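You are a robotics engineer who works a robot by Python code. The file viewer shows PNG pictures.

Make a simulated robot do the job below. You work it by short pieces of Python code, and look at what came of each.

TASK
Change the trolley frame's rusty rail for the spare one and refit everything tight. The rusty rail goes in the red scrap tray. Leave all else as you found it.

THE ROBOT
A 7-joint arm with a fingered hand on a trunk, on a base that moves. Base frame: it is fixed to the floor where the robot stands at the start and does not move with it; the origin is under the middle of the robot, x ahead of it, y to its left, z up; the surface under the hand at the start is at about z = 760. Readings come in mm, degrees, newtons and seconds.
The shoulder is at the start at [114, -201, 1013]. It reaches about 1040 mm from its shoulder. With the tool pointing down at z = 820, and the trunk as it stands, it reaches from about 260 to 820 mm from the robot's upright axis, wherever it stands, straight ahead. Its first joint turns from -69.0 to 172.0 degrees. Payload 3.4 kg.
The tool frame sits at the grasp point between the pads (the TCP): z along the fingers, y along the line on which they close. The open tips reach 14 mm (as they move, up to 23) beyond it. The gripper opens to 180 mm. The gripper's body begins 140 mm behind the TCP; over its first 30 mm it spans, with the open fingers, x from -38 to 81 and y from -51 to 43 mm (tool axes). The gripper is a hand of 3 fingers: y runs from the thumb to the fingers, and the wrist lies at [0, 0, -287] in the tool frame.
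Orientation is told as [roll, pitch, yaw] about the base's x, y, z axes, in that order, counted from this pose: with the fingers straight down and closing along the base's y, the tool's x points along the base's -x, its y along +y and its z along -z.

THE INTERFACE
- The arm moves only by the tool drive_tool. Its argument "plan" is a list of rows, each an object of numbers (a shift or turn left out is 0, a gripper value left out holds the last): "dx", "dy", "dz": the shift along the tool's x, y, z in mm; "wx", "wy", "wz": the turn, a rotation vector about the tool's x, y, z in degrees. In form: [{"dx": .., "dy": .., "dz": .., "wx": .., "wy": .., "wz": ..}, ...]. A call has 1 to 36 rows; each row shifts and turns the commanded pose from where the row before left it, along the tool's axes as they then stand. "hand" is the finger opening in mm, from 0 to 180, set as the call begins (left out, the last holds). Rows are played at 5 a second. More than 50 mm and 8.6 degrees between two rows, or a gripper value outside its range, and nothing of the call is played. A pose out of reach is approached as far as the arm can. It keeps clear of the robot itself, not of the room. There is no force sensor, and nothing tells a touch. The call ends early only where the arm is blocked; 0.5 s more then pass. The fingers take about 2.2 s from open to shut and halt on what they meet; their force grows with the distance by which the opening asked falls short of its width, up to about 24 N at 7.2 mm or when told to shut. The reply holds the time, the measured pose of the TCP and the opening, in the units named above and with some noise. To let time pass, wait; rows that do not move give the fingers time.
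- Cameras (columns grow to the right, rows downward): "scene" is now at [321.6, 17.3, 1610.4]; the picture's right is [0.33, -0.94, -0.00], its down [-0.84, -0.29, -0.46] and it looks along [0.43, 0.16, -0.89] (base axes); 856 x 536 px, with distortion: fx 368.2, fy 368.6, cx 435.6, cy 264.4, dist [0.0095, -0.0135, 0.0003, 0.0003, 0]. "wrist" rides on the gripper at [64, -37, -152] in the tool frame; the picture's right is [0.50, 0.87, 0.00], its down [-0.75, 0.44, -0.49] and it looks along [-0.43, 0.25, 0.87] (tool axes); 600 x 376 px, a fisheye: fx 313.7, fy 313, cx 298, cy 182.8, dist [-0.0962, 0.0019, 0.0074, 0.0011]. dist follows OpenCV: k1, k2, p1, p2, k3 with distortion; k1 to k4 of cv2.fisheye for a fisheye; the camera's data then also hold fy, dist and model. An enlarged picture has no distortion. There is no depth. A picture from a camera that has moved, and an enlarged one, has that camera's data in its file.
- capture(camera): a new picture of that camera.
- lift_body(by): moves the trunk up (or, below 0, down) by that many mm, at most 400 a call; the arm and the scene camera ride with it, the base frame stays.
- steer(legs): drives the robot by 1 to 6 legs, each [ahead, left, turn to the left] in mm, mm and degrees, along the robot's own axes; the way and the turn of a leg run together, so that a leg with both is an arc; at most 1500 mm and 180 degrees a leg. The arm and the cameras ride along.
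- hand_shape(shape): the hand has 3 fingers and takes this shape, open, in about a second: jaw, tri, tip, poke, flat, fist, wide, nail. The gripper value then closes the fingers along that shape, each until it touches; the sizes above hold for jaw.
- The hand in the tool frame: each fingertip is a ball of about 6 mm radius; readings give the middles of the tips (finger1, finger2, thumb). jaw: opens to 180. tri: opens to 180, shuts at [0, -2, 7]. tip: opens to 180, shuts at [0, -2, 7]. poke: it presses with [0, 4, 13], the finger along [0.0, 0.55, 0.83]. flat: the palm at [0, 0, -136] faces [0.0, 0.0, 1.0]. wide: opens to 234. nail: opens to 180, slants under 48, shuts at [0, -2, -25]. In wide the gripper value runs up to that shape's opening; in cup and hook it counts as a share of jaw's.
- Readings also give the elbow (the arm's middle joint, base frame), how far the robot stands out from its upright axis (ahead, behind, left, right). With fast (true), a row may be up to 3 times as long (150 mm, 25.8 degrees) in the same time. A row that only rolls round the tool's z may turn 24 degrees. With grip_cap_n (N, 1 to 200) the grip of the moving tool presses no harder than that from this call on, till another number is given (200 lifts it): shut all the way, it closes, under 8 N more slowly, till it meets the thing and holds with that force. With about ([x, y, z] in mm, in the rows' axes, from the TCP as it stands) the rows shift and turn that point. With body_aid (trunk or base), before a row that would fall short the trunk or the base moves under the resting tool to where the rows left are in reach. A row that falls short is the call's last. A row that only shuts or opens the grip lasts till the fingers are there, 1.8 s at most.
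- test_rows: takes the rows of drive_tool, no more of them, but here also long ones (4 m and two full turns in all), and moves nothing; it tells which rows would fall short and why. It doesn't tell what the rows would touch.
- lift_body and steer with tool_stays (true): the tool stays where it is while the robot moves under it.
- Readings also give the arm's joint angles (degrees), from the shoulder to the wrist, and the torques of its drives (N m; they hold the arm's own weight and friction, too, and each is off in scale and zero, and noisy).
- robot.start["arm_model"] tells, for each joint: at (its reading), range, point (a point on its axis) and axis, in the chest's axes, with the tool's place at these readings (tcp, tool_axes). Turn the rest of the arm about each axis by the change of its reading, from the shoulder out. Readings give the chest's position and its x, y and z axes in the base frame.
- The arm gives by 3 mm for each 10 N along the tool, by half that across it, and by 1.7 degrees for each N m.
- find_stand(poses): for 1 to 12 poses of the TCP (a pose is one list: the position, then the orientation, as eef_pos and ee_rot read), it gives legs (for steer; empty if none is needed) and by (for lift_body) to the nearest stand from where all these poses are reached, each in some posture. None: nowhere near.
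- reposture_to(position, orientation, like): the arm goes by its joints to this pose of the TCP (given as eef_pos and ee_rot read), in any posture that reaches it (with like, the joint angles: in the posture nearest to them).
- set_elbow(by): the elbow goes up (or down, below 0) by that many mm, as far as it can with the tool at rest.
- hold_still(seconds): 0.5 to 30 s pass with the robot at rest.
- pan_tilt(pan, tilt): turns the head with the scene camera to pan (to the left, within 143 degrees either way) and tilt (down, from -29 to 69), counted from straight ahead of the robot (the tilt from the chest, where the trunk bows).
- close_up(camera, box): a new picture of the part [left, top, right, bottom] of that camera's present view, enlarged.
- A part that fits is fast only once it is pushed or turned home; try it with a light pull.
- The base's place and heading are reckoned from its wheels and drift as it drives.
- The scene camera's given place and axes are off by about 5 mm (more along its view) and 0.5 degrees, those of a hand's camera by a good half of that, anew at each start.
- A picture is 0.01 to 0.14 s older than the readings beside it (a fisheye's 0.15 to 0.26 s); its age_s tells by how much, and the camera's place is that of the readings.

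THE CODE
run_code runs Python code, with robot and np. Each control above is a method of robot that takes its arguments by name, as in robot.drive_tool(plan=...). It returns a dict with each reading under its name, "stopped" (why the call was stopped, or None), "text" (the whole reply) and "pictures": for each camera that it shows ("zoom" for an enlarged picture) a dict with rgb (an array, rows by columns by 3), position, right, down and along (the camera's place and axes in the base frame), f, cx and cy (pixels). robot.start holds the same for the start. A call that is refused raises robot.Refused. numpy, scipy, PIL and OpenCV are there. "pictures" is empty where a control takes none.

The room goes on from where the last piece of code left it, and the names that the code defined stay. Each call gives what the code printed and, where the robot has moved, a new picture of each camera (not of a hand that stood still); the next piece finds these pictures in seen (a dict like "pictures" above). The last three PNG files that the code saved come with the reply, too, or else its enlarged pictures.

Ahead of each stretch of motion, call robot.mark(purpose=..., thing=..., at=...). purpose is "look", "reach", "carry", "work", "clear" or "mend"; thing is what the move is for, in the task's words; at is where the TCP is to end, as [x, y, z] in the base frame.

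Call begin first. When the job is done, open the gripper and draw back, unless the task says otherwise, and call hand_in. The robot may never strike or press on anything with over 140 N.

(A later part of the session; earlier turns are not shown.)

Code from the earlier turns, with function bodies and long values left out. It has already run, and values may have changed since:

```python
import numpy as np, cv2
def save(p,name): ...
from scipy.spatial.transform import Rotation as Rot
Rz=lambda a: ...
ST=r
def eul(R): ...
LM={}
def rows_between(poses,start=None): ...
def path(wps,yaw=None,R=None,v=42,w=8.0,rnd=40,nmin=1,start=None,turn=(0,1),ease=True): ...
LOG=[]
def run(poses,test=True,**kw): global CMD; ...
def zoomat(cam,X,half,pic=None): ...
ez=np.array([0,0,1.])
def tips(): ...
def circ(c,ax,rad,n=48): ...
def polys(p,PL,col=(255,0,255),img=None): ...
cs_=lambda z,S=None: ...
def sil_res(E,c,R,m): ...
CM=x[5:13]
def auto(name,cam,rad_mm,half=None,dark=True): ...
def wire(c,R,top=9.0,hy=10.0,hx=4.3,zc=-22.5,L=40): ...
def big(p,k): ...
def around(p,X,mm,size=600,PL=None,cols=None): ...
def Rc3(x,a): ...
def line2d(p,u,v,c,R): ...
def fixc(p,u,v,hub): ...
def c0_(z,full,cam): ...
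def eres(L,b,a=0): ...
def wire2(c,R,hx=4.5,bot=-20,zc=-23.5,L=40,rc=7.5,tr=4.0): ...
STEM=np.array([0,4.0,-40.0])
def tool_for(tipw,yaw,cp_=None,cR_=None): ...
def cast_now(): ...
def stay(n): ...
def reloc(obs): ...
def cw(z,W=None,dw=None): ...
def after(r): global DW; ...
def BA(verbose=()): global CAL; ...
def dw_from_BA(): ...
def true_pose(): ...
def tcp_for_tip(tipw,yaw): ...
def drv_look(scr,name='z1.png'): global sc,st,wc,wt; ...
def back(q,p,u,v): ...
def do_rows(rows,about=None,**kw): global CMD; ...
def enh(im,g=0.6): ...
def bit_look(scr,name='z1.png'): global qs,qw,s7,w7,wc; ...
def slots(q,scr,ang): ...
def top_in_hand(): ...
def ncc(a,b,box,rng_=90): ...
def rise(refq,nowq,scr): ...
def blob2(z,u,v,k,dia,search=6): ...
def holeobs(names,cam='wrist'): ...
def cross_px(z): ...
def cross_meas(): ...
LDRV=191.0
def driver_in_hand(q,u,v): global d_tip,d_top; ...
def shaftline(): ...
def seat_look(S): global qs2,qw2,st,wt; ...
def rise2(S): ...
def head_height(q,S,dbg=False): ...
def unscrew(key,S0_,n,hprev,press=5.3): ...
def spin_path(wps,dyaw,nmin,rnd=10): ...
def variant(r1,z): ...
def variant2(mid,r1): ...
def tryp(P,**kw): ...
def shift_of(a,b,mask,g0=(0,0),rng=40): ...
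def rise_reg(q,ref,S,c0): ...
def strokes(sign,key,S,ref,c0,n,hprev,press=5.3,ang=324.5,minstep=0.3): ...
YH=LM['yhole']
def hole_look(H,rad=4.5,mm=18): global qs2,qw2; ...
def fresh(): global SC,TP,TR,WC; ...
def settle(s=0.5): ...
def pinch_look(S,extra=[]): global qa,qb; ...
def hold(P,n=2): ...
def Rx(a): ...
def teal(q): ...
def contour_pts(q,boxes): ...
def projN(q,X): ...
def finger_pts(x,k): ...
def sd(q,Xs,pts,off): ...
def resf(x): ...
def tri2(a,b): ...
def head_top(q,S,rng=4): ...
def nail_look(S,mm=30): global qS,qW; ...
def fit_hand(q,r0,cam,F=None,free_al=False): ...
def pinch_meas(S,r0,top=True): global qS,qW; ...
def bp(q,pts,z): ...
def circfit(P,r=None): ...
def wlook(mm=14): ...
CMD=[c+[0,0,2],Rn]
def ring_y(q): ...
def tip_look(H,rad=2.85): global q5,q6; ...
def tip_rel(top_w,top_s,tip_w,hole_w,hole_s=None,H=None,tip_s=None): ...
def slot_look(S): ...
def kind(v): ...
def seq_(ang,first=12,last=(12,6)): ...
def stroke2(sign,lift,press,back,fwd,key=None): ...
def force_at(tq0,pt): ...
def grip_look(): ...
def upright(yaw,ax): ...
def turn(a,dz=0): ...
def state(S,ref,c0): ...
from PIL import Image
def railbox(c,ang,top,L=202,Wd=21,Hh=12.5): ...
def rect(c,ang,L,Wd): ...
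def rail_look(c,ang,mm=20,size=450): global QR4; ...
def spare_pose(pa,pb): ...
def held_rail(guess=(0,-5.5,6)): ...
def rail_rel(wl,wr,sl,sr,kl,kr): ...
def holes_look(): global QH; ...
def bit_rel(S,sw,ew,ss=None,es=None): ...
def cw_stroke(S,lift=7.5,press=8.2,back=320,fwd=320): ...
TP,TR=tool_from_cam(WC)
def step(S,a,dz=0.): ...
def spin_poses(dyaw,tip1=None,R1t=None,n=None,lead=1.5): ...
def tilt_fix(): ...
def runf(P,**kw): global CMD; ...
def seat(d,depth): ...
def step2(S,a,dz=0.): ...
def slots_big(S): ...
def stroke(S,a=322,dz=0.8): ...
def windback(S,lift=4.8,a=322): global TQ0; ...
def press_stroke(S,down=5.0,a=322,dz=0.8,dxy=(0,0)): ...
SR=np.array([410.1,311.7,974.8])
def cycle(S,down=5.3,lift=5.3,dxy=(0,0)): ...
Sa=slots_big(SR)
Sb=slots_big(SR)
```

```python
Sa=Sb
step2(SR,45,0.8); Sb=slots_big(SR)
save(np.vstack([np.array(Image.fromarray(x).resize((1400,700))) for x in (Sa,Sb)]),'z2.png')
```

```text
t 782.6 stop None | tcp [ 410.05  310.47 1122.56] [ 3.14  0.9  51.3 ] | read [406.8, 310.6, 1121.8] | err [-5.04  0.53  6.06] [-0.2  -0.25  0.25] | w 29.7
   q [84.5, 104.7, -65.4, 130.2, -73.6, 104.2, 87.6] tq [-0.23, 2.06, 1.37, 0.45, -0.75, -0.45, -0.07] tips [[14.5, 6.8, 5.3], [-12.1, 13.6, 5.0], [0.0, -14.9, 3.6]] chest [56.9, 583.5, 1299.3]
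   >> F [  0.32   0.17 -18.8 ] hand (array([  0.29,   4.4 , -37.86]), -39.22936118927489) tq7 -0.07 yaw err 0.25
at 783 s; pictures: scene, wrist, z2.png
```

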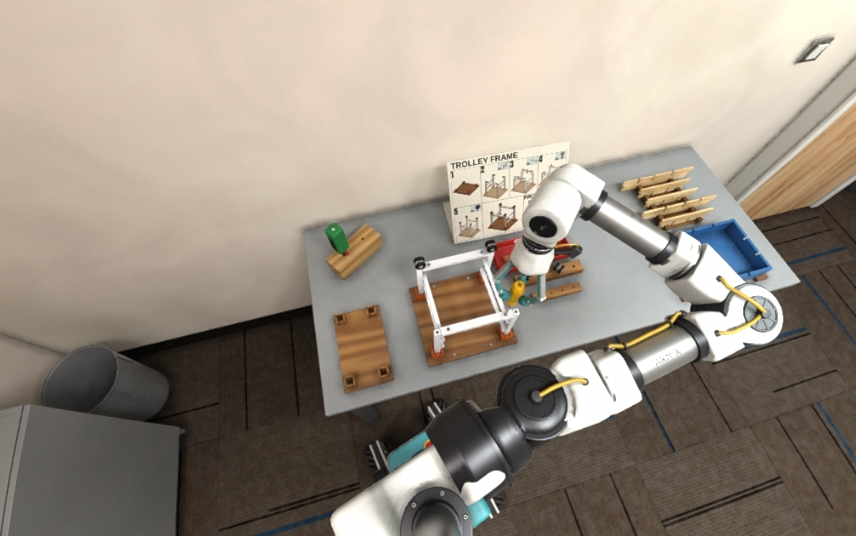

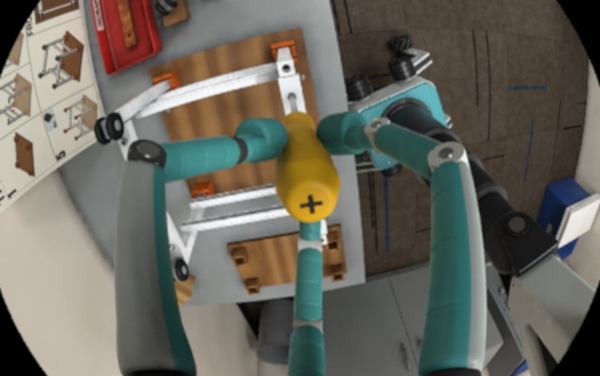

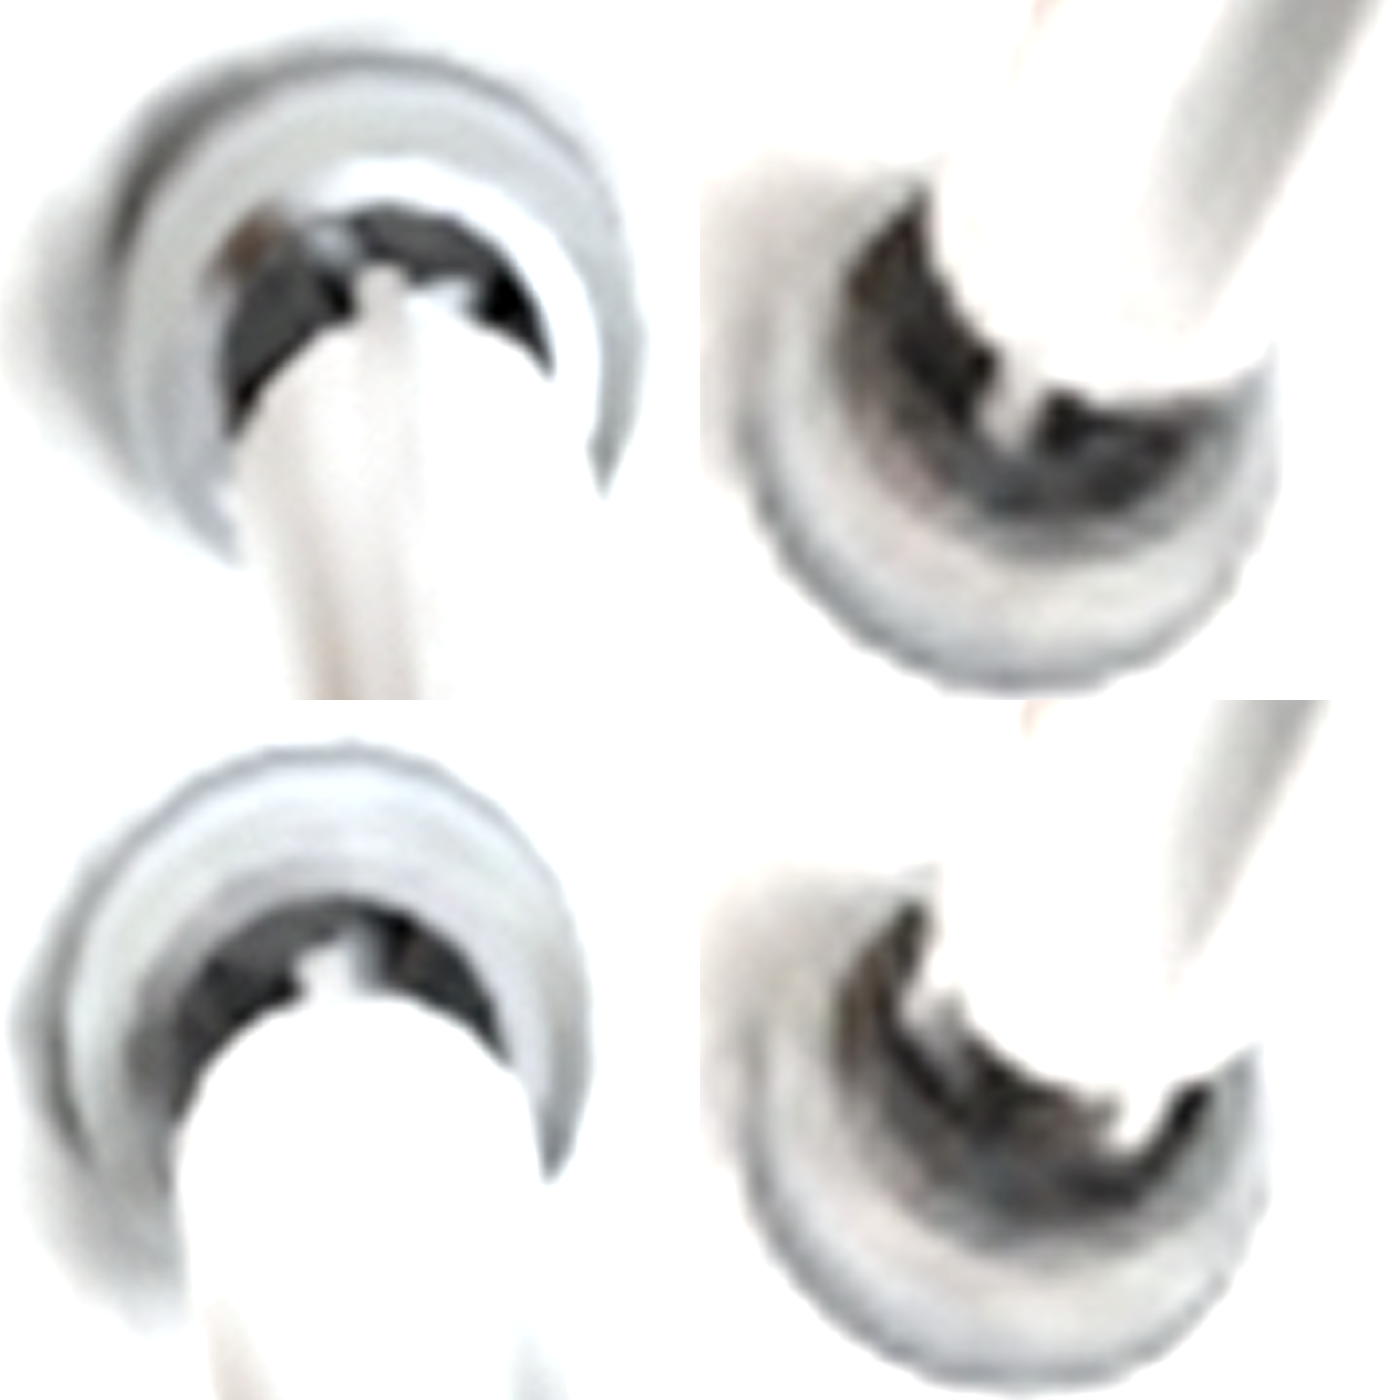

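```python
for t,tp,tr,rd,cm,q,tq in LOG:
    if tp[0]>700 and tp[1]>560: print(t,tp,eul(tr),'cmd',cm,'q',q)
print(YH,LDRV)
```

```text
49.5 [816.9  678.9  988.41] [  0.01  -0.36 159.42] cmd [816.85 679.92 988.06] q [95.9, 20.0, -81.5, 34.3, -96.4, 97.4, -34.5]
51.5 [817.41 678.63 916.87] [  0.14  -0.16 131.66] cmd [816.3 679.8 916. ] q [90.2, 21.0, -82.0, 36.3, -97.4, 91.9, -5.9]
53.5 [816.71 678.57 916.62] [  0.2   -0.17 131.79] cmd [816.3 679.8 916. ] q [90.2, 21.0, -82.0, 36.3, -97.4, 91.9, -6.0]
55.7 [ 818.44  680.84 1003.28] [  0.12  -0.18 131.78] cmd [ 816.3  680.8 1001. ] q [97.0, 19.5, -81.3, 33.4, -96.5, 98.5, -7.2]
211.3 [822.21 684.55 986.36] [  0.1   -0.   131.76] cmd [821.36 685.27 989.83] q [89.6, 16.1, -86.9, 26.6, -93.3, 89.9, -10.6]
213.5 [820.23 681.34 915.39] [ -0.05  -0.03 131.86] cmd [820.48 683.85 915.33] q [84.0, 16.0, -87.3, 25.7, -93.7, 84.1, -11.3]
214.3 [819.75 681.12 911.15] [ -0.01   0.04 131.88] cmd [819.98 683.85 911.83] q [83.7, 16.0, -87.4, 25.7, -93.8, 83.8, -11.2]
215.6 [818.69 680.6  909.84] [  0.22   0.09 131.88] cmd [819.98 683.85 911.83] q [83.7, 15.9, -87.4, 25.5, -93.8, 83.9, -11.3]
328.9 [817.27 678.45 983.11] [ -0.03  -0.02 131.9 ] cmd [818.3 681.5 985. ] q [87.3, 18.0, -80.0, 30.2, -99.6, 91.4, -9.3]
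330.5 [818.78 680.83 915.97] [  0.06  -0.12 132.02] cmd [820.  683.9 916.5] q [82.5, 15.7, -80.5, 25.6, -100.1, 85.7, -11.5]
332.2 [819.  681.  916.2] [  0.09  -0.13 132.02] cmd [820.  683.9 916.5] q [82.5, 15.6, -80.5, 25.4, -100.1, 85.7, -11.6]
401.5 [808.2  683.91 986.56] [  6.73   0.2  -95.23] cmd [806.19 684.66 987.89] q [88.3, 24.5, -84.7, 47.8, -99.8, 86.8, -130.7]
403.5 [809.59 679.11 958.56] [  6.81   0.17 -95.24] cmd [808.79 681.86 959.89] q [86.3, 24.7, -85.1, 47.4, -100.3, 84.5, -131.0]
404.8 [803.89 679.46 905.54] [  6.82   0.2  -95.26] cmd [803.79 684.56 905.89] q [82.2, 24.4, -86.0, 47.1, -101.4, 80.2, -130.4]
408.7 [ 713.34  573.14 1075.37] [   0.05   -0.3  -132.36] cmd [ 715.  575. 1075.] q [93.3, 44.2, -81.9, 74.3, -91.4, 100.1, -86.8]
424.6 [817.08 681.87 974.02] [ -0.02  -0.21 169.92] cmd [818.5 683.  975. ] q [87.6, 17.5, -84.4, 29.4, -95.7, 89.4, -47.3]
425.8 [817.9  682.41 917.85] [ -0.04  -0.15 169.83] cmd [819.3 683.8 917.5] q [83.5, 16.0, -84.8, 26.0, -96.1, 84.9, -49.0]
427.0 [817.08 681.96 916.33] [  0.08  -0.15 169.93] cmd [819.3 683.8 917.5] q [83.4, 16.0, -84.8, 26.1, -96.2, 84.8, -48.9]
447.4 [818.77 681.11 993.85] [ -0.03  -0.15 177.02] cmd [819.34 684.38 996.  ] q [91.4, 17.3, -91.9, 28.8, -88.4, 89.5, -54.7]
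448.6 [817.06 677.9  971.34] [  0.06  -0.26 177.01] cmd [817.4  681.28 971.04] q [89.6, 18.1, -92.1, 30.0, -88.6, 87.6, -54.2]
449.8 [816.14 679.51 916.01] [  0.06  -0.33 176.92] cmd [818.2 683.5 916.5] q [85.3, 16.8, -92.3, 27.4, -89.1, 83.4, -55.4]
454.1 [ 714.63  571.75 1076.52] [ -0.04  -0.23 176.95] cmd [ 715.  575. 1075.] q [101.0, 44.7, -93.6, 74.2, -84.3, 95.4, -36.6]
467.1 [816.98 681.45 973.09] [  0.07  -0.22 176.  ] cmd [819.2 684.  975. ] q [89.8, 17.1, -93.7, 28.5, -87.1, 87.2, -53.9]
469.0 [817.45 680.68 916.19] [ -0.04  -0.1  176.05] cmd [819.8 684.  917.5] q [85.5, 16.2, -94.0, 26.3, -87.6, 82.8, -55.1]
470.4 [817.4  680.6  915.83] [  0.    -0.11 176.02] cmd [819.8 684.  917.5] q [85.5, 16.2, -94.0, 26.3, -87.6, 82.8, -55.0]
490.1 [ 813.51  682.68 1000.03] [  0.04  -0.01 176.97] cmd [816.56 684.08 999.92] q [91.6, 18.6, -91.4, 31.9, -88.9, 89.7, -52.9]
491.5 [816.2  678.83 970.5 ] [  0.09  -0.13 177.  ] cmd [817.13 683.19 971.57] q [89.4, 18.1, -91.6, 30.4, -89.2, 87.6, -53.8]
492.8 [814.71 680.91 917.23] [  0.07  -0.26 176.91] cmd [817.6 683.9 918. ] q [85.2, 16.8, -91.9, 27.8, -89.6, 83.4, -55.0]
497.1 [ 714.16  574.   1074.95] [  0.05  -0.19 176.86] cmd [ 715.  575. 1075.] q [99.1, 44.7, -91.5, 74.3, -85.8, 95.7, -36.3]
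624.2 [ 713.56  591.   1073.36] [  0.31  -0.14 176.35] cmd [ 715.  590. 1075.] q [89.4, 41.7, -75.5, 73.4, -95.5, 102.9, -34.5]
625.1 [ 713.22  590.72 1073.87] [  0.31  -0.15 176.35] cmd [ 715.  590. 1075.] q [89.5, 41.8, -75.4, 73.4, -95.4, 102.9, -34.5]
627.9 [816.43 681.9  974.91] [  0.35  -0.17 176.27] cmd [819.2 683.  977. ] q [86.6, 16.8, -78.7, 28.5, -101.2, 91.2, -54.2]
630.2 [816.68 680.32 918.07] [  0.32  -0.14 176.23] cmd [819.5 681.7 918.5] q [82.4, 16.1, -79.2, 26.5, -101.6, 86.4, -55.3]
632.6 [818.42 679.89 917.16] [  0.4   -0.09 176.24] cmd [819.5 681.7 918.5] q [82.3, 15.9, -79.2, 26.2, -101.6, 86.4, -55.5]
[815.76 681.75 827.34] 191.0
at 783 s; pictures: none, as the robot has not moved
```

```python
d_tip=np.array([-3.0,-7.8,154.8]); d_top=np.array([-1.0,3.4,-36.3])
p0,Ra=CMD; Rb=Rz(184-eul(Ra)[2])@Ra
tgt=YH+[2.5,1.5,18]-Rb@d_tip; print(tgt,eul(Rb))
P=path([p0+[-2,0,22]],nmin=3,ease=False)
P2=path([(414,314,1180),(605,425,1186),(690,528,1180),(tgt[0],tgt[1],1110),tgt],R=Rb,start=P[-1],rnd=[30,60,60,60],turn=(0.03,0.85),v=45,w=8.3)
print(len(P),len(P2))
tips=np.array([p+R@d_tip for p,R in P+P2]); print(tips.round(0))
print(robot.test_rows(plan=rows_between(hold(P+P2,2)))['text'])
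```

```text
[ 818.05  684.46 1000.36] [   3.34    1.15 -176.  ]
3 22
[[ 413.  311.  969.]
 [ 413.  311.  976.]
 [ 412.  311.  983.]
 [ 412.  312.  997.]
 [ 422.  320. 1020.]
 [ 451.  336. 1026.]
 [ 480.  354. 1027.]
 [ 510.  371. 1028.]
 [ 540.  388. 1029.]
 [ 569.  405. 1030.]
 [ 597.  425. 1030.]
 [ 622.  449. 1029.]
 [ 645.  474. 1028.]
 [ 667.  500. 1026.]
 [ 689.  526. 1021.]
 [ 710.  552. 1013.]
 [ 731.  577. 1002.]
 [ 751.  602.  991.]
 [ 772.  627.  980.]
 [ 792.  652.  967.]
 [ 809.  672.  945.]
 [ 817.  682.  914.]
 [ 818.  683.  880.]
 [ 818.  683.  857.]
 [ 818.  683.  845.]]
would fall short: row 18, 19, 20, 21, 22, 24 (row 18: joint 1, 2 at its end (1 is at the shoulder); short by 7.0 mm and 1.0 degrees; another posture of the arm reaches the last pose; with body_aid the robot looks for a place from which the rows are in reach)
fingertips at the last pose, as now bent (base frame): [[827.0, 679.0, 992.0], [801.0, 671.0, 992.0], [811.0, 700.0, 991.0]]
at 783 s; pictures: scene, wrist
```

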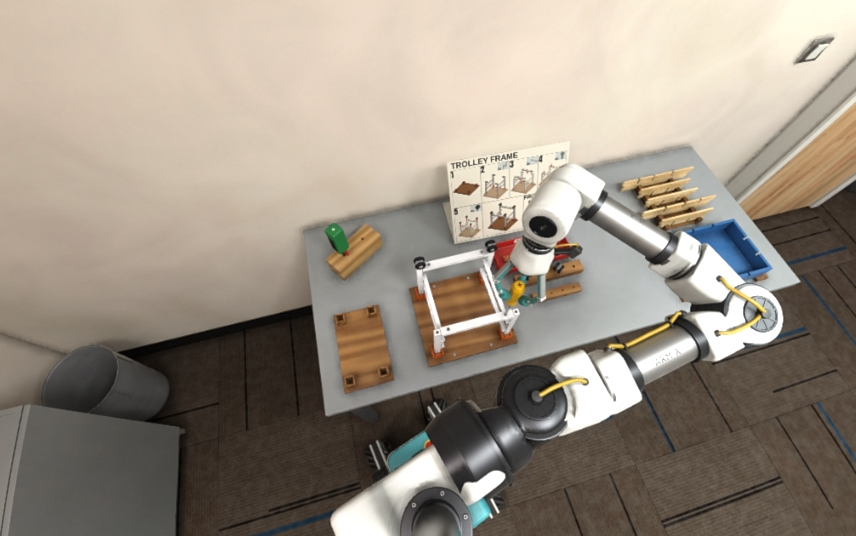

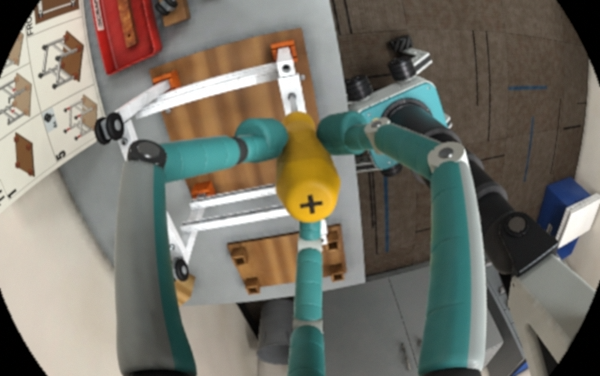

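```python
for yw in (184,8):
  Rb=Rz(yw-eul(Ra)[2])@Ra; tgt=YH+[2.5,1.5,18]-Rb@d_tip
  for w3,w4 in (((690,528,1160),(tgt[0]-15,tgt[1]-18,1045)),((680,520,1150),(tgt[0]-8,tgt[1]-10,1030))):
    P2=path([(414,314,1180),(605,425,1186),w3,w4,tgt],R=Rb,start=P[-1],rnd=[30,60,60,40],turn=(0.03,0.85),v=45,w=8.3)
    P3=path([tgt-[0,0,82]],start=P2[-1],v=30)
    print(yw,tgt,(Rb@[0,0,-287]).round(0),len(P+P2+P3),robot.test_rows(plan=rows_between(P+P2+P3))['text'][:260])
```

```text
184 [ 818.05  684.46 1000.36] [ -7.  16. 286.] 29 would fall short: row 20, 21, 22, 23, 24, 25, 27, 28 (row 20: joint 1, 2 at its end (1 is at the shoulder); short by 22.0 mm and 5.0 degrees; another posture of the arm reaches the last pose; with body_aid the robot looks for a place from which the rows are in
184 [ 818.05  684.46 1000.36] [ -7.  16. 286.] 29 would fall short: row 20, 21, 22, 23, 24, 25, 27, 28 (row 20: joint 1, 2 at its end (1 is at the shoulder); short by 16.0 mm and 4.0 degrees; another posture of the arm reaches the last pose; with body_aid the robot looks for a place from which the rows are in
8 [ 818.55  682.06 1000.36] [  8. -16. 286.] 24 every row is in reach
fingertips at the last pose, as now bent (base frame): [[796.0, 688.0, 910.0], [822.0, 697.0, 910.0], [814.0, 668.0, 910.0]]
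8 [ 818.55  682.06 1000.36] [  8. -16. 286.] 24 every row is in reach
fingertips at the last pose, as now bent (base frame): [[796.0, 688.0, 910.0], [822.0, 698.0, 910.0], [814.0, 668.0, 910.0]]
at 783 s; pictures: scene, wrist
```

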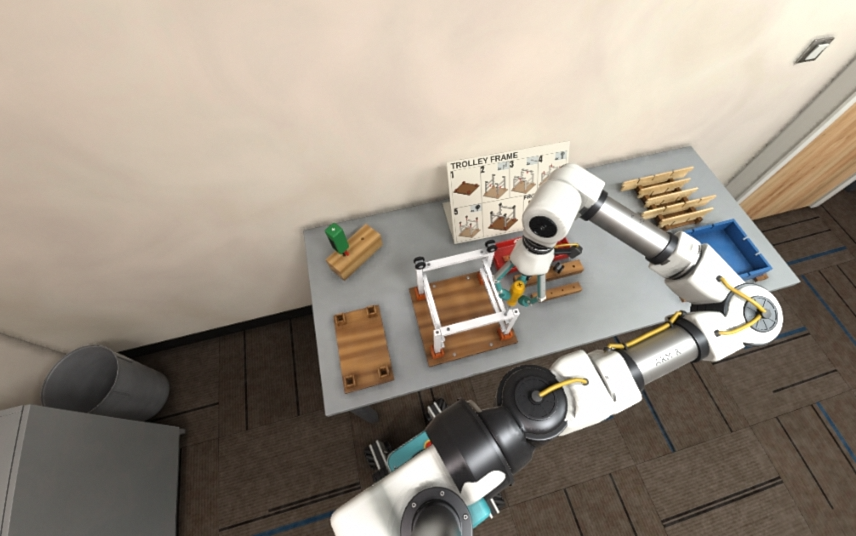

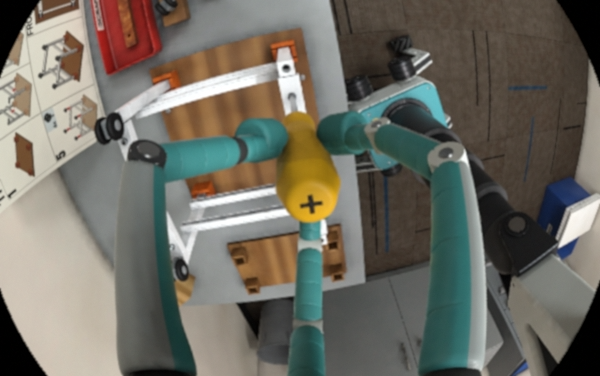

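```python
Rb=Rz(18-eul(Ra)[2])@Ra; tgt=YH+[2.5,1.5,18]-Rb@d_tip
P2=path([(414,314,1182),(605,425,1188),(690,520,1165),(tgt[0]-10,tgt[1]-14,1050),tgt],R=Rb,start=P[-1],rnd=[25,60,60,40],turn=(0.08,0.8),v=42,w=8)
print(np.array([p+R@d_tip for p,R in P+P2]).round(0).tolist())
robot.mark(purpose='carry',thing='yellow screwdriver back to its stand',at=[float(x) for x in tgt])
r=run(hold(P+P2,2)); hole_look(YH); print(top_in_hand())
```

```text
[[413.0, 311.0, 969.0], [413.0, 311.0, 976.0], [412.0, 311.0, 983.0], [412.0, 312.0, 1000.0], [425.0, 321.0, 1026.0], [459.0, 342.0, 1028.0], [494.0, 362.0, 1030.0], [529.0, 382.0, 1031.0], [564.0, 403.0, 1032.0], [597.0, 426.0, 1030.0], [627.0, 453.0, 1026.0], [654.0, 482.0, 1019.0], [680.0, 511.0, 1009.0], [704.0, 540.0, 994.0], [727.0, 567.0, 974.0], [748.0, 594.0, 953.0], [770.0, 621.0, 932.0], [791.0, 648.0, 911.0], [809.0, 670.0, 882.0], [816.0, 680.0, 858.0], [818.0, 683.0, 845.0]]
t 788.2 stop None | tcp [814.21 683.82 996.55] [ 3.18  1.23 18.17] | read [812.5, 681.8, 997.6] | err [-4.55  1.7  -3.81] [-0.15  0.08  0.17] | w 29.5
   q [88.1, 17.8, -83.3, 27.8, -93.2, 90.7, 102.5] tq [30.5, 0.76, 4.49, 1.79, 1.02, -0.09, -0.04] tips [[14.9, 6.1, 5.4], [-12.9, 12.7, 5.8], [-0.2, -16.2, 3.6]] chest [64.0, 585.7, 1298.9]
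tip [813.65 684.49 841.52]
(array([  0.13,   3.69, -36.51]), -38.885334386936044)
at 788 s; pictures: scene, wrist, z1.png
```

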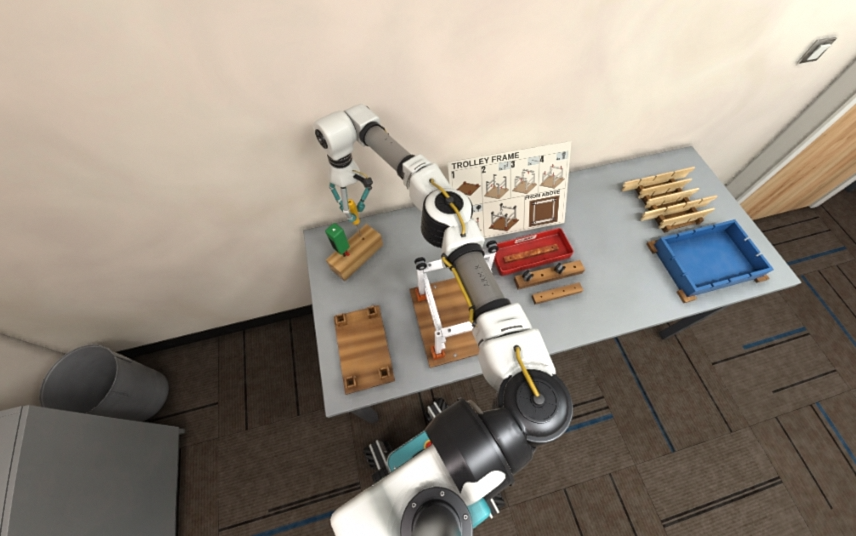

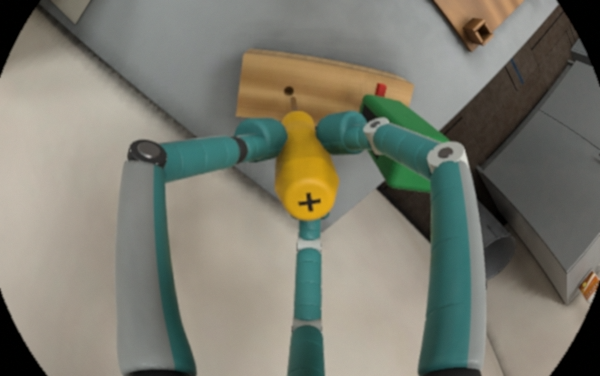

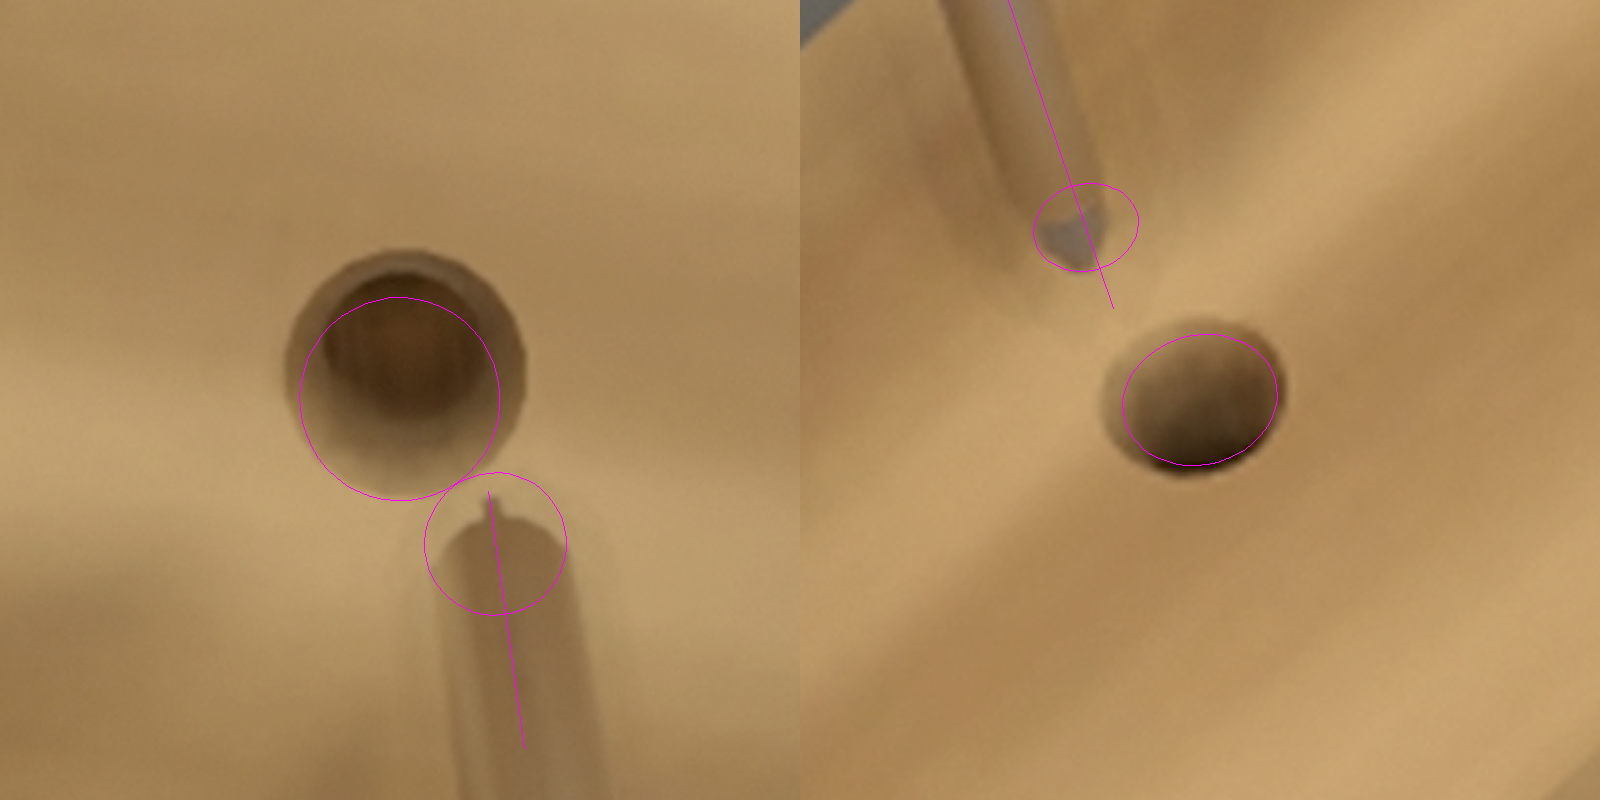

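```python
d=bit_rel(YH,(406,372),(505,588),(394,398),(262,198))
print(np.degrees(tilt_fix()))
G=np.array([761,746,984.])
a=zoomat('wrist',G,60); b=zoomat('scene',G,60)
qa=around(cw(a),G,70,800); qb=around(cs_(b),G,70,800)
save(np.hstack([polys(q,[circ(G,ez,20)]) for q in (qa,qb)]),'z2.png')
```

```text
top [  0.15   3.67 -36.55] tip [ -4.4   -6.55 154.45]
wrist: tip-screw [-0.09  5.09 14.57] screw-S [-1.07 -0.74  0.  ]
scene: tip-screw [-0.21  3.61 14.56] screw-S [ 0.02  0.34 -0.  ]
tri [-0.29  4.25 14.95]
[0.27 0.21 0.02]
at 788 s; pictures: z2.png
```

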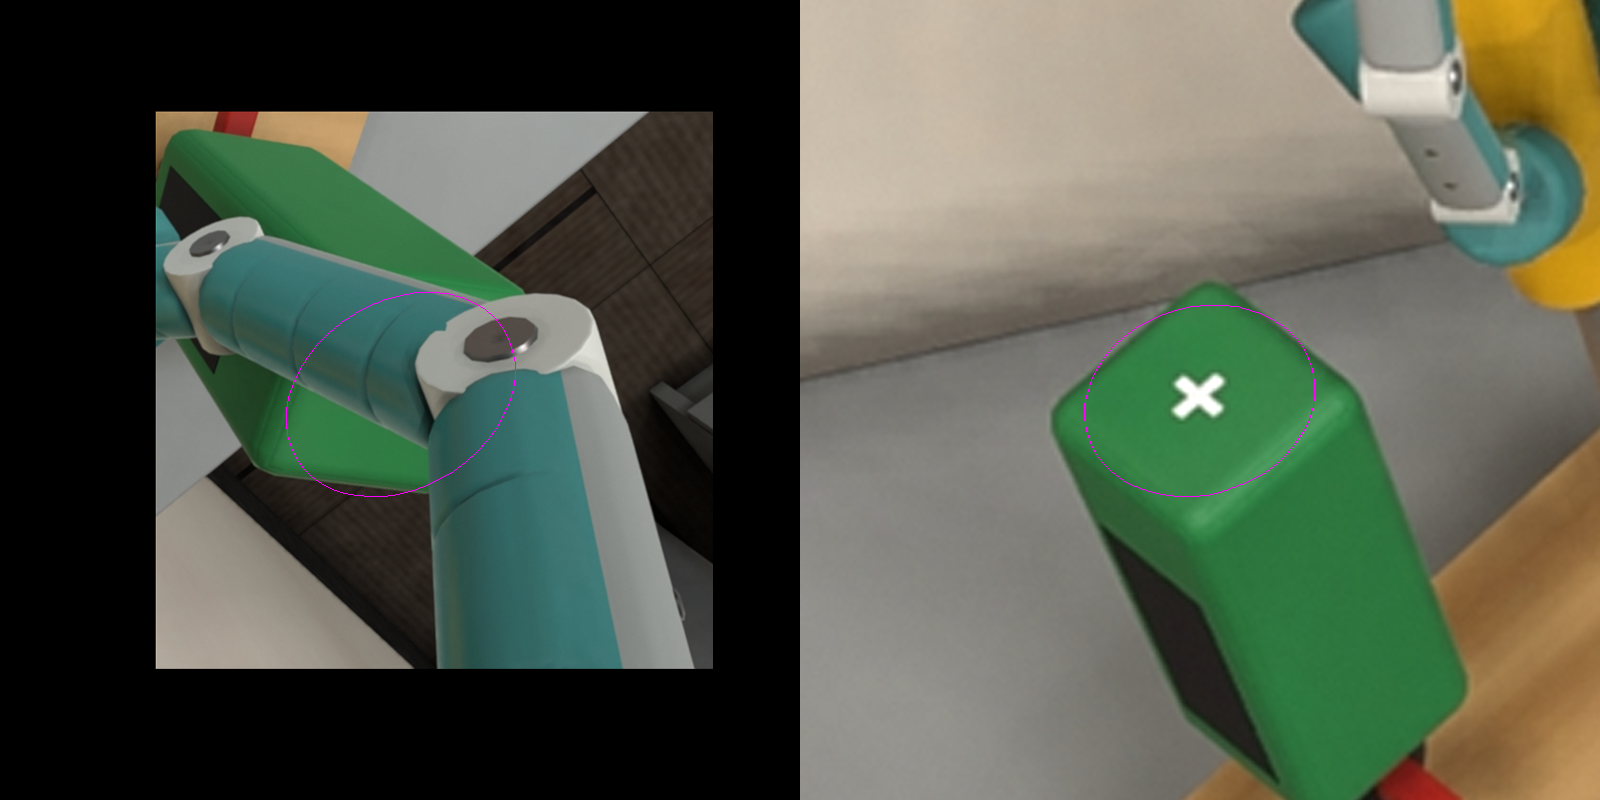

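```python
TQ0=np.array(ST['joint torques']); p0,Ra=CMD; Rn=Ra@Rot.from_rotvec(tilt_fix()).as_matrix(); t0=p0+Ra@d_tip
t1=t0+[0.2,-4.4,-6]; pa=t1-Rn@d_tip
P=path([pa],R=Rn,nmin=2,ease=False); P+=path([pa-[0,0,30]],start=P[-1],v=10,ease=False)
robot.mark(purpose='carry',thing='yellow screwdriver into its stand',at=[float(x) for x in pa-[0,0,73]])
r=run(hold(P,1)); hole_look(YH); print(force_at(TQ0,YH)[0],top_in_hand())
```

```text
t 789.9 stop None | tcp [813.02 681.04 961.08] [ 2.98  1.62 18.23] | read [811.6, 679.2, 960.9] | err [-6.24  2.44 -3.3 ] [-0.08  0.26  0.24] | w 29.5
   q [85.5, 17.3, -83.8, 26.5, -93.5, 88.3, 101.6] tq [30.6, 0.44, 4.2, 1.32, 0.93, -0.17, -0.1] tips [[14.9, 6.1, 5.4], [-11.7, 13.4, 5.9], [-0.2, -16.2, 3.6]] chest [63.9, 585.9, 1298.9]
tip [812.58 682.46 806.43]
[ 0.28 -0.1  -0.28] (array([  1.05,   3.65, -36.83]), -39.64522229432487)
at 790 s; pictures: scene, wrist, z1.png
```

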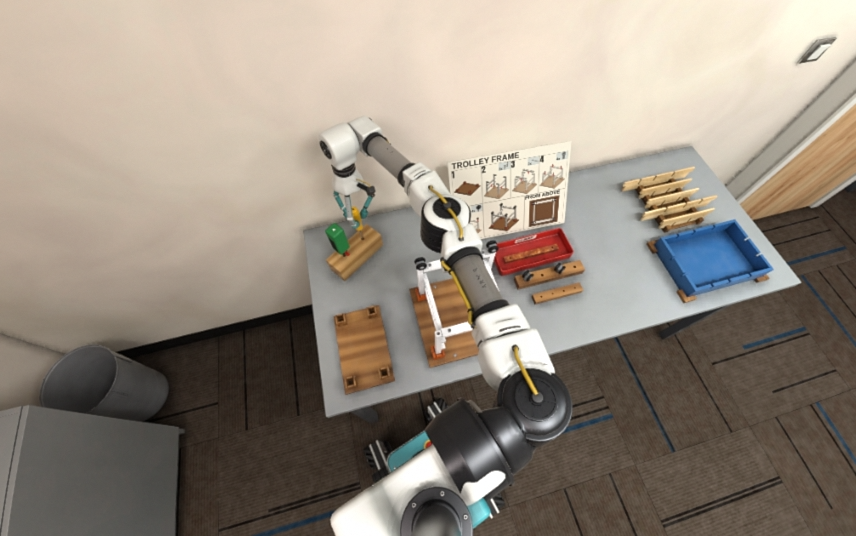

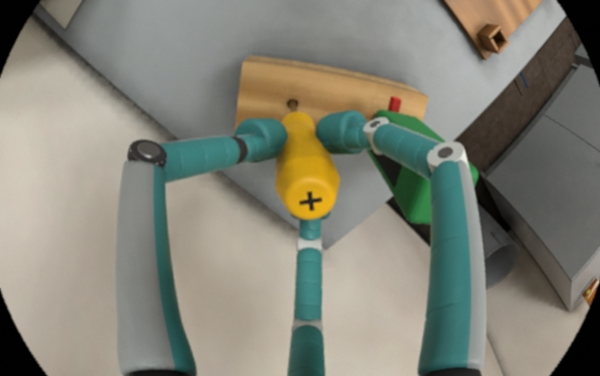

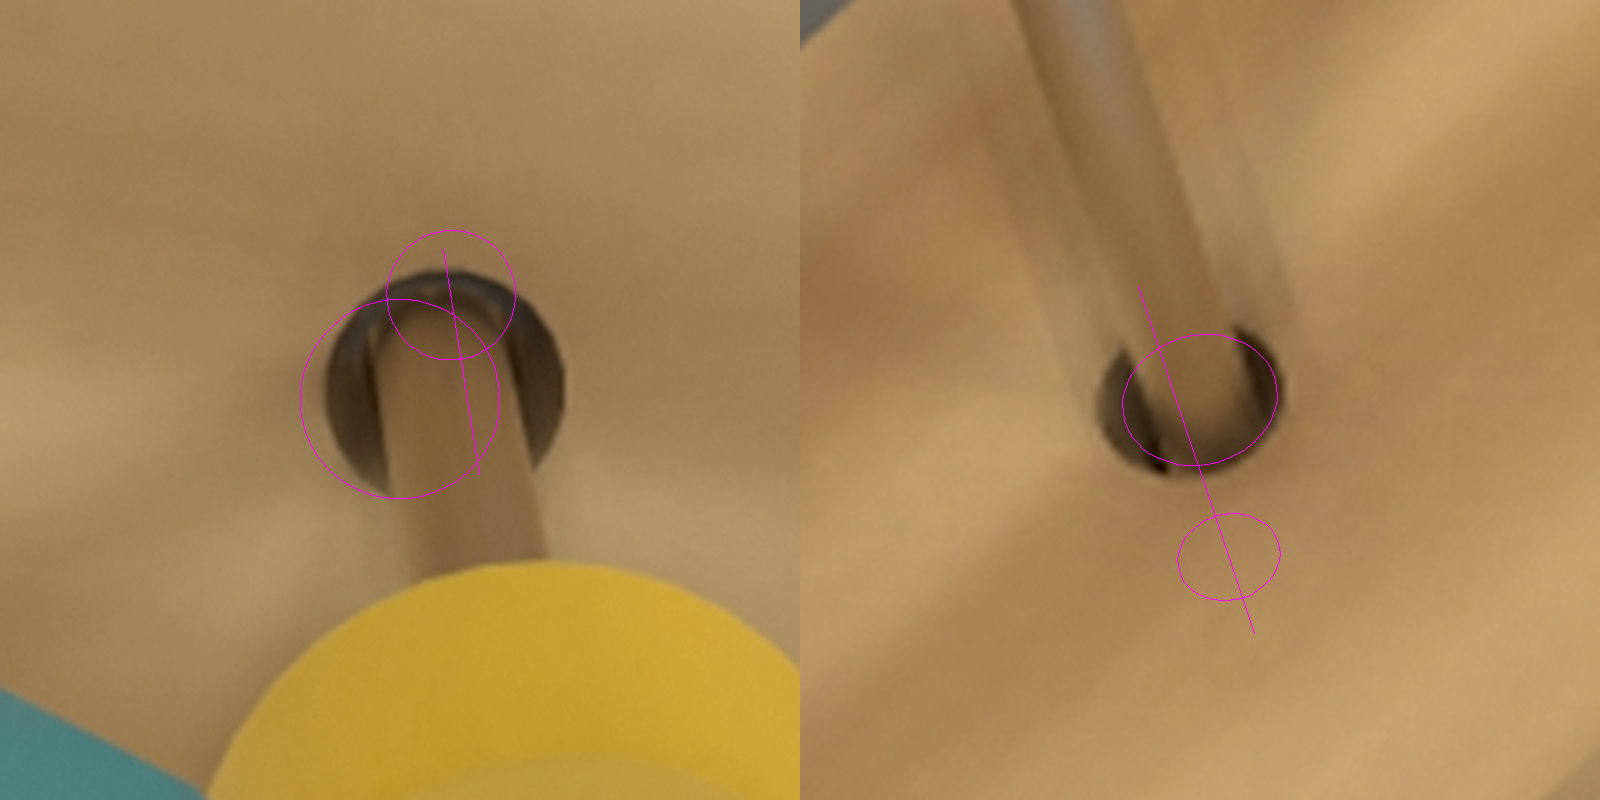

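```python
r=run(hold(path([CMD[0]+[1.8,-0.8,-8],CMD[0]+[2.2,-0.8,-44.5]],v=14,rnd=4),1)); print(force_at(TQ0,YH)[0],top_in_hand(),TP+TR@top_in_hand()[0])
```

```text
t 791.3 stop None | tcp [816.34 679.62 916.28] [ 2.86  1.62 18.21] | read [815.8, 678.1, 917.5] | err [-5.13  1.82 -3.6 ] [-0.2   0.26  0.21] | w 29.5
   q [82.9, 15.9, -83.1, 23.1, -94.4, 85.6, 99.5] tq [30.71, 0.61, 3.61, 1.29, 0.78, -0.22, -0.11] tips [[14.9, 6.1, 5.4], [-11.7, 13.4, 5.9], [-0.2, -16.2, 3.6]] chest [64.6, 587.9, 1290.9]
[ 0.57 -0.38 -0.73] (array([  0.38,   3.19, -36.75]), -39.27795528797107) [816.55 681.11 953.14]
at 791 s; pictures: scene, wrist, 2509_zoom.png, 2510_zoom.png
```

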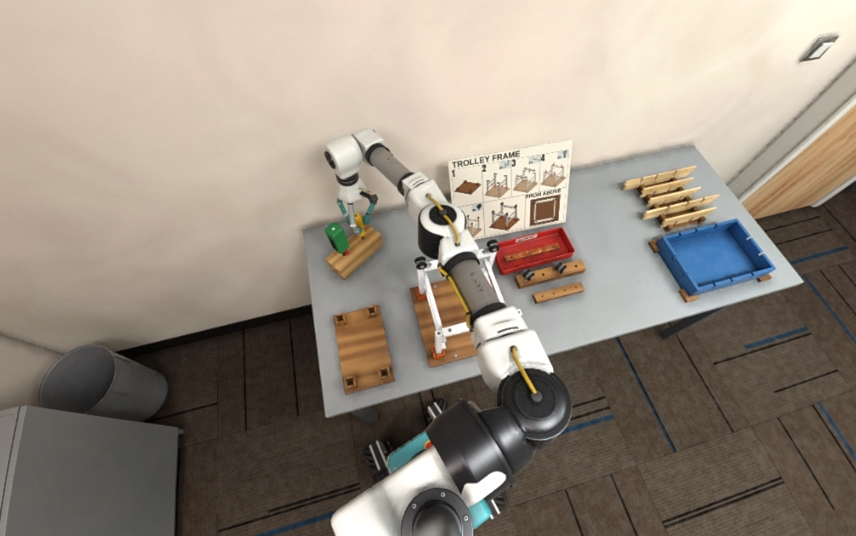

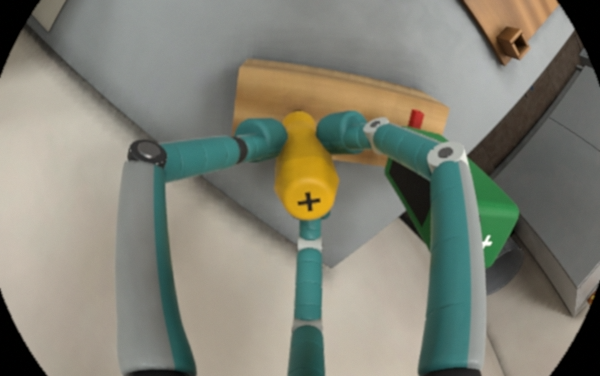

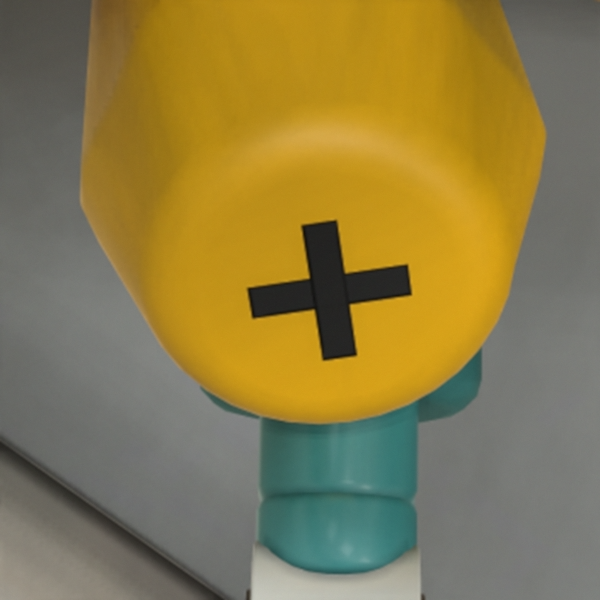

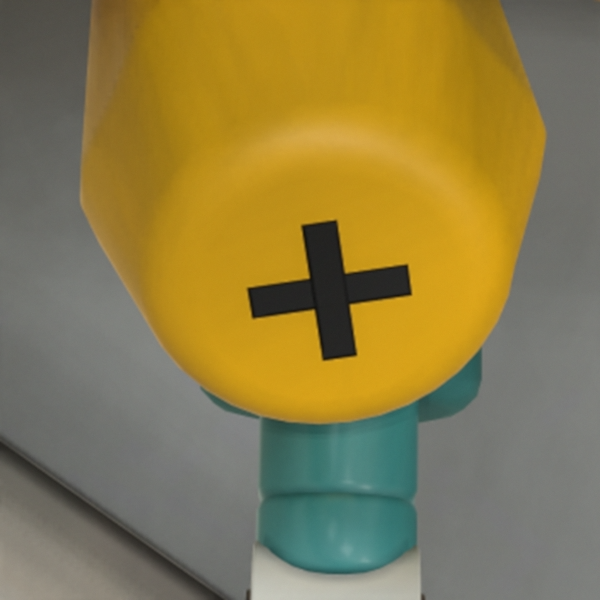

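```python
print(STEM); print({k:(np.round(v,1).tolist() if hasattr(v,'__len__') else v) for k,v in LM.items()})
for t,tp,tr,rd,cm,q,tq in LOG:
    if t<50: print(t,tp,eul(tr),'cmd',cm,'q',q,'tq',tq)
```

```text
[  0.   4. -40.]
{'c1': [580.8, 164.4, 785.1], 'c2': [585.4, 104.6, 784.7], 'c3': [589.8, 44.7, 784.6], 'c4': [594.3, -15.2, 784.6], 'gtop': [761.2, 746.5, 984.2], 'hubFL': [581.7, 511.1, 992.6], 'hubFR': [597.4, 300.0, 992.4], 'hubL': [382.4, 496.5, 992.5], 'hubR': [398.1, 285.2, 991.9], 'r1': [564.7, -128.9, 770.6], 'r2': [491.9, -271.3, 770.2], 's1': [513.3, 129.4, 777.0], 's2': [516.3, 89.5, 776.9], 's3': [519.3, 49.6, 776.8], 's4': [522.2, 9.7, 776.9], 'scrFL': [597.4, 486.6, 973.0], 'scrL': [398.0, 471.8, 973.3], 'scrR': [409.8, 312.0, 973.0], 'ytop': [816.8, 679.8, 954.0], 'scrFR': [609.1, 326.8, 972.8], 'yhole': [815.8, 681.8, 827.3], 'sockL': [395.8, 501.7, 968.0], 'sockR': [412.0, 282.1, 967.9]}
11.9 [ 397.77  498.61 1074.35] [ 0.13  0.12 94.28] cmd [ 398.  496. 1075.] q [115.4, 66.1, -86.9, 134.4, -66.9, 100.6, 87.1] tq [14.28, -4.5, 5.97, -2.88, 0.92, -0.04, -0.07]
13.5 [ 391.31  495.61 1001.04] [-0.01 -0.22 94.32] cmd [391.55 496.63 999.51] q [108.9, 68.9, -92.5, 139.9, -77.1, 93.5, 87.8] tq [13.08, -2.29, 5.89, -1.19, 0.95, -0.07, -0.1]
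15.1 [390.62 495.35 997.77] [-0.04 -0.17 94.4 ] cmd [391.08 496.78 997.62] q [108.5, 68.9, -92.7, 140.1, -77.7, 93.3, 88.0] tq [13.32, -3.31, 6.07, -1.43, 1.05, -1.29, -0.06]
16.6 [ 392.11  493.94 1004.47] [-0.12  0.23 94.21] cmd [ 391.08  496.78 1009.62] q [109.2, 68.2, -91.9, 139.7, -76.5, 94.5, 88.5] tq [15.96, -4.34, 8.55, -2.49, 2.0, -1.63, -0.09]
18.1 [ 390.96  490.59 1008.74] [-0.21 -0.15 94.31] cmd [ 391.   489.8 1009.6] q [109.5, 70.2, -91.3, 140.1, -75.9, 94.8, 86.9] tq [12.71, -2.0, 5.4, -1.44, 0.47, 0.6, -0.09]
20.1 [ 389.43  489.97 1042.7 ] [-0.29  0.02 94.29] cmd [ 390.6  491.  1042. ] q [112.4, 68.6, -88.2, 138.2, -70.9, 98.0, 87.6] tq [13.35, -4.07, 5.65, -2.51, 0.89, -0.16, -0.08]
23.9 [582.94 156.77 850.88] [ -0.01   0.01 149.4 ] cmd [584.64 156.36 851.55] q [89.5, 101.7, -97.4, 95.9, -90.8, 78.9, -44.1] tq [7.29, 2.33, 8.57, 0.82, 0.88, -0.14, -0.07]
25.6 [588.06 152.44 832.86] [ -2.46  -6.9  149.41] cmd [586.58 151.84 832.74] q [88.0, 98.5, -100.2, 86.8, -82.3, 78.3, -51.9] tq [7.73, 2.78, 8.18, 0.25, 1.01, -0.18, -0.13]
27.6 [587.05 150.22 814.8 ] [ -2.59  -6.7  149.53] cmd [585.78 151.64 813.24] q [86.4, 97.9, -101.8, 86.1, -81.7, 75.2, -52.5] tq [7.5, 3.15, 8.28, 0.48, 0.92, -0.09, -0.08]
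29.2 [587.06 150.14 814.99] [ -2.6   -6.7  149.53] cmd [586.68 151.44 813.84] q [86.4, 98.0, -101.8, 86.1, -81.7, 75.3, -52.5] tq [7.61, 3.04, 8.05, 0.22, 0.88, -0.12, -0.09]
32.8 [413.71 279.55 996.32] [  0.09   0.03 124.2 ] cmd [411.68 278.81 997.24] q [76.8, 116.3, -65.0, 133.5, -78.1, 92.6, 5.6] tq [2.07, 4.75, 6.55, -1.42, 0.88, -0.11, -0.04]
34.2 [412.1  276.87 996.49] [  0.16  -0.07 124.21] cmd [409.88 278.21 997.24] q [76.8, 116.7, -65.2, 133.7, -78.1, 92.3, 5.5] tq [1.39, 5.39, 6.86, -0.93, 1.22, 0.24, -0.13]
35.8 [ 412.3   277.86 1008.45] [  0.12   0.12 124.34] cmd [ 409.88  278.21 1009.24] q [77.0, 116.5, -63.0, 133.4, -76.6, 94.1, 5.6] tq [1.36, 4.69, 6.56, -1.82, 0.99, -0.06, -0.08]
39.8 [591.72  42.8  838.96] [  0.16   0.22 157.06] cmd [592.63  40.99 837.98] q [69.9, 103.4, -86.5, 79.9, -81.7, 71.8, -70.8] tq [5.47, 10.65, 7.79, -0.32, 0.81, -0.24, -0.06]
42.1 [592.91  43.03 813.67] [  0.24   0.16 157.09] cmd [592.53  42.29 813.48] q [68.6, 102.1, -88.8, 78.9, -80.8, 68.4, -70.9] tq [6.15, 9.43, 8.33, -0.64, 0.95, -0.42, -0.07]
43.6 [593.29  43.23 813.68] [  0.18   0.21 157.08] cmd [592.53  42.29 813.48] q [68.6, 102.1, -88.8, 79.0, -80.8, 68.3, -70.9] tq [5.78, 10.81, 7.63, -0.78, 0.81, -0.16, -0.09]
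49.5 [816.9  678.9  988.41] [  0.01  -0.36 159.42] cmd [816.85 679.92 988.06] q [95.9, 20.0, -81.5, 34.3, -96.4, 97.4, -34.5] tq [30.12, 0.45, 5.04, 1.83, 0.96, -0.1, -0.04]
at 791 s; pictures: none, as the robot has not moved
```

```python
c1=np.array(LM['c1']); c3=np.array(LM['c3'])
print(CM)
out=[]
for c,yw in ((c1,35),(c3,216.5)):
    c0=c-Rz(yw)@STEM*[1,1,0]+[0,0,23.5]
    sz=zoomat('scene',c0,20); q=around(cs_(sz),c0,35,800)
    out.append(polys(q,[circ(c0,Rz(yw)@[1,0,0],15.5),circ(c,ez,4)],img=enh(q['rgb'],.7)))
save(np.hstack(out),'z2.png')
```

```text
[15.48  8.97  4.2   2.87  2.69 10.4  10.99 -2.51]
at 791 s; pictures: z2.png
```

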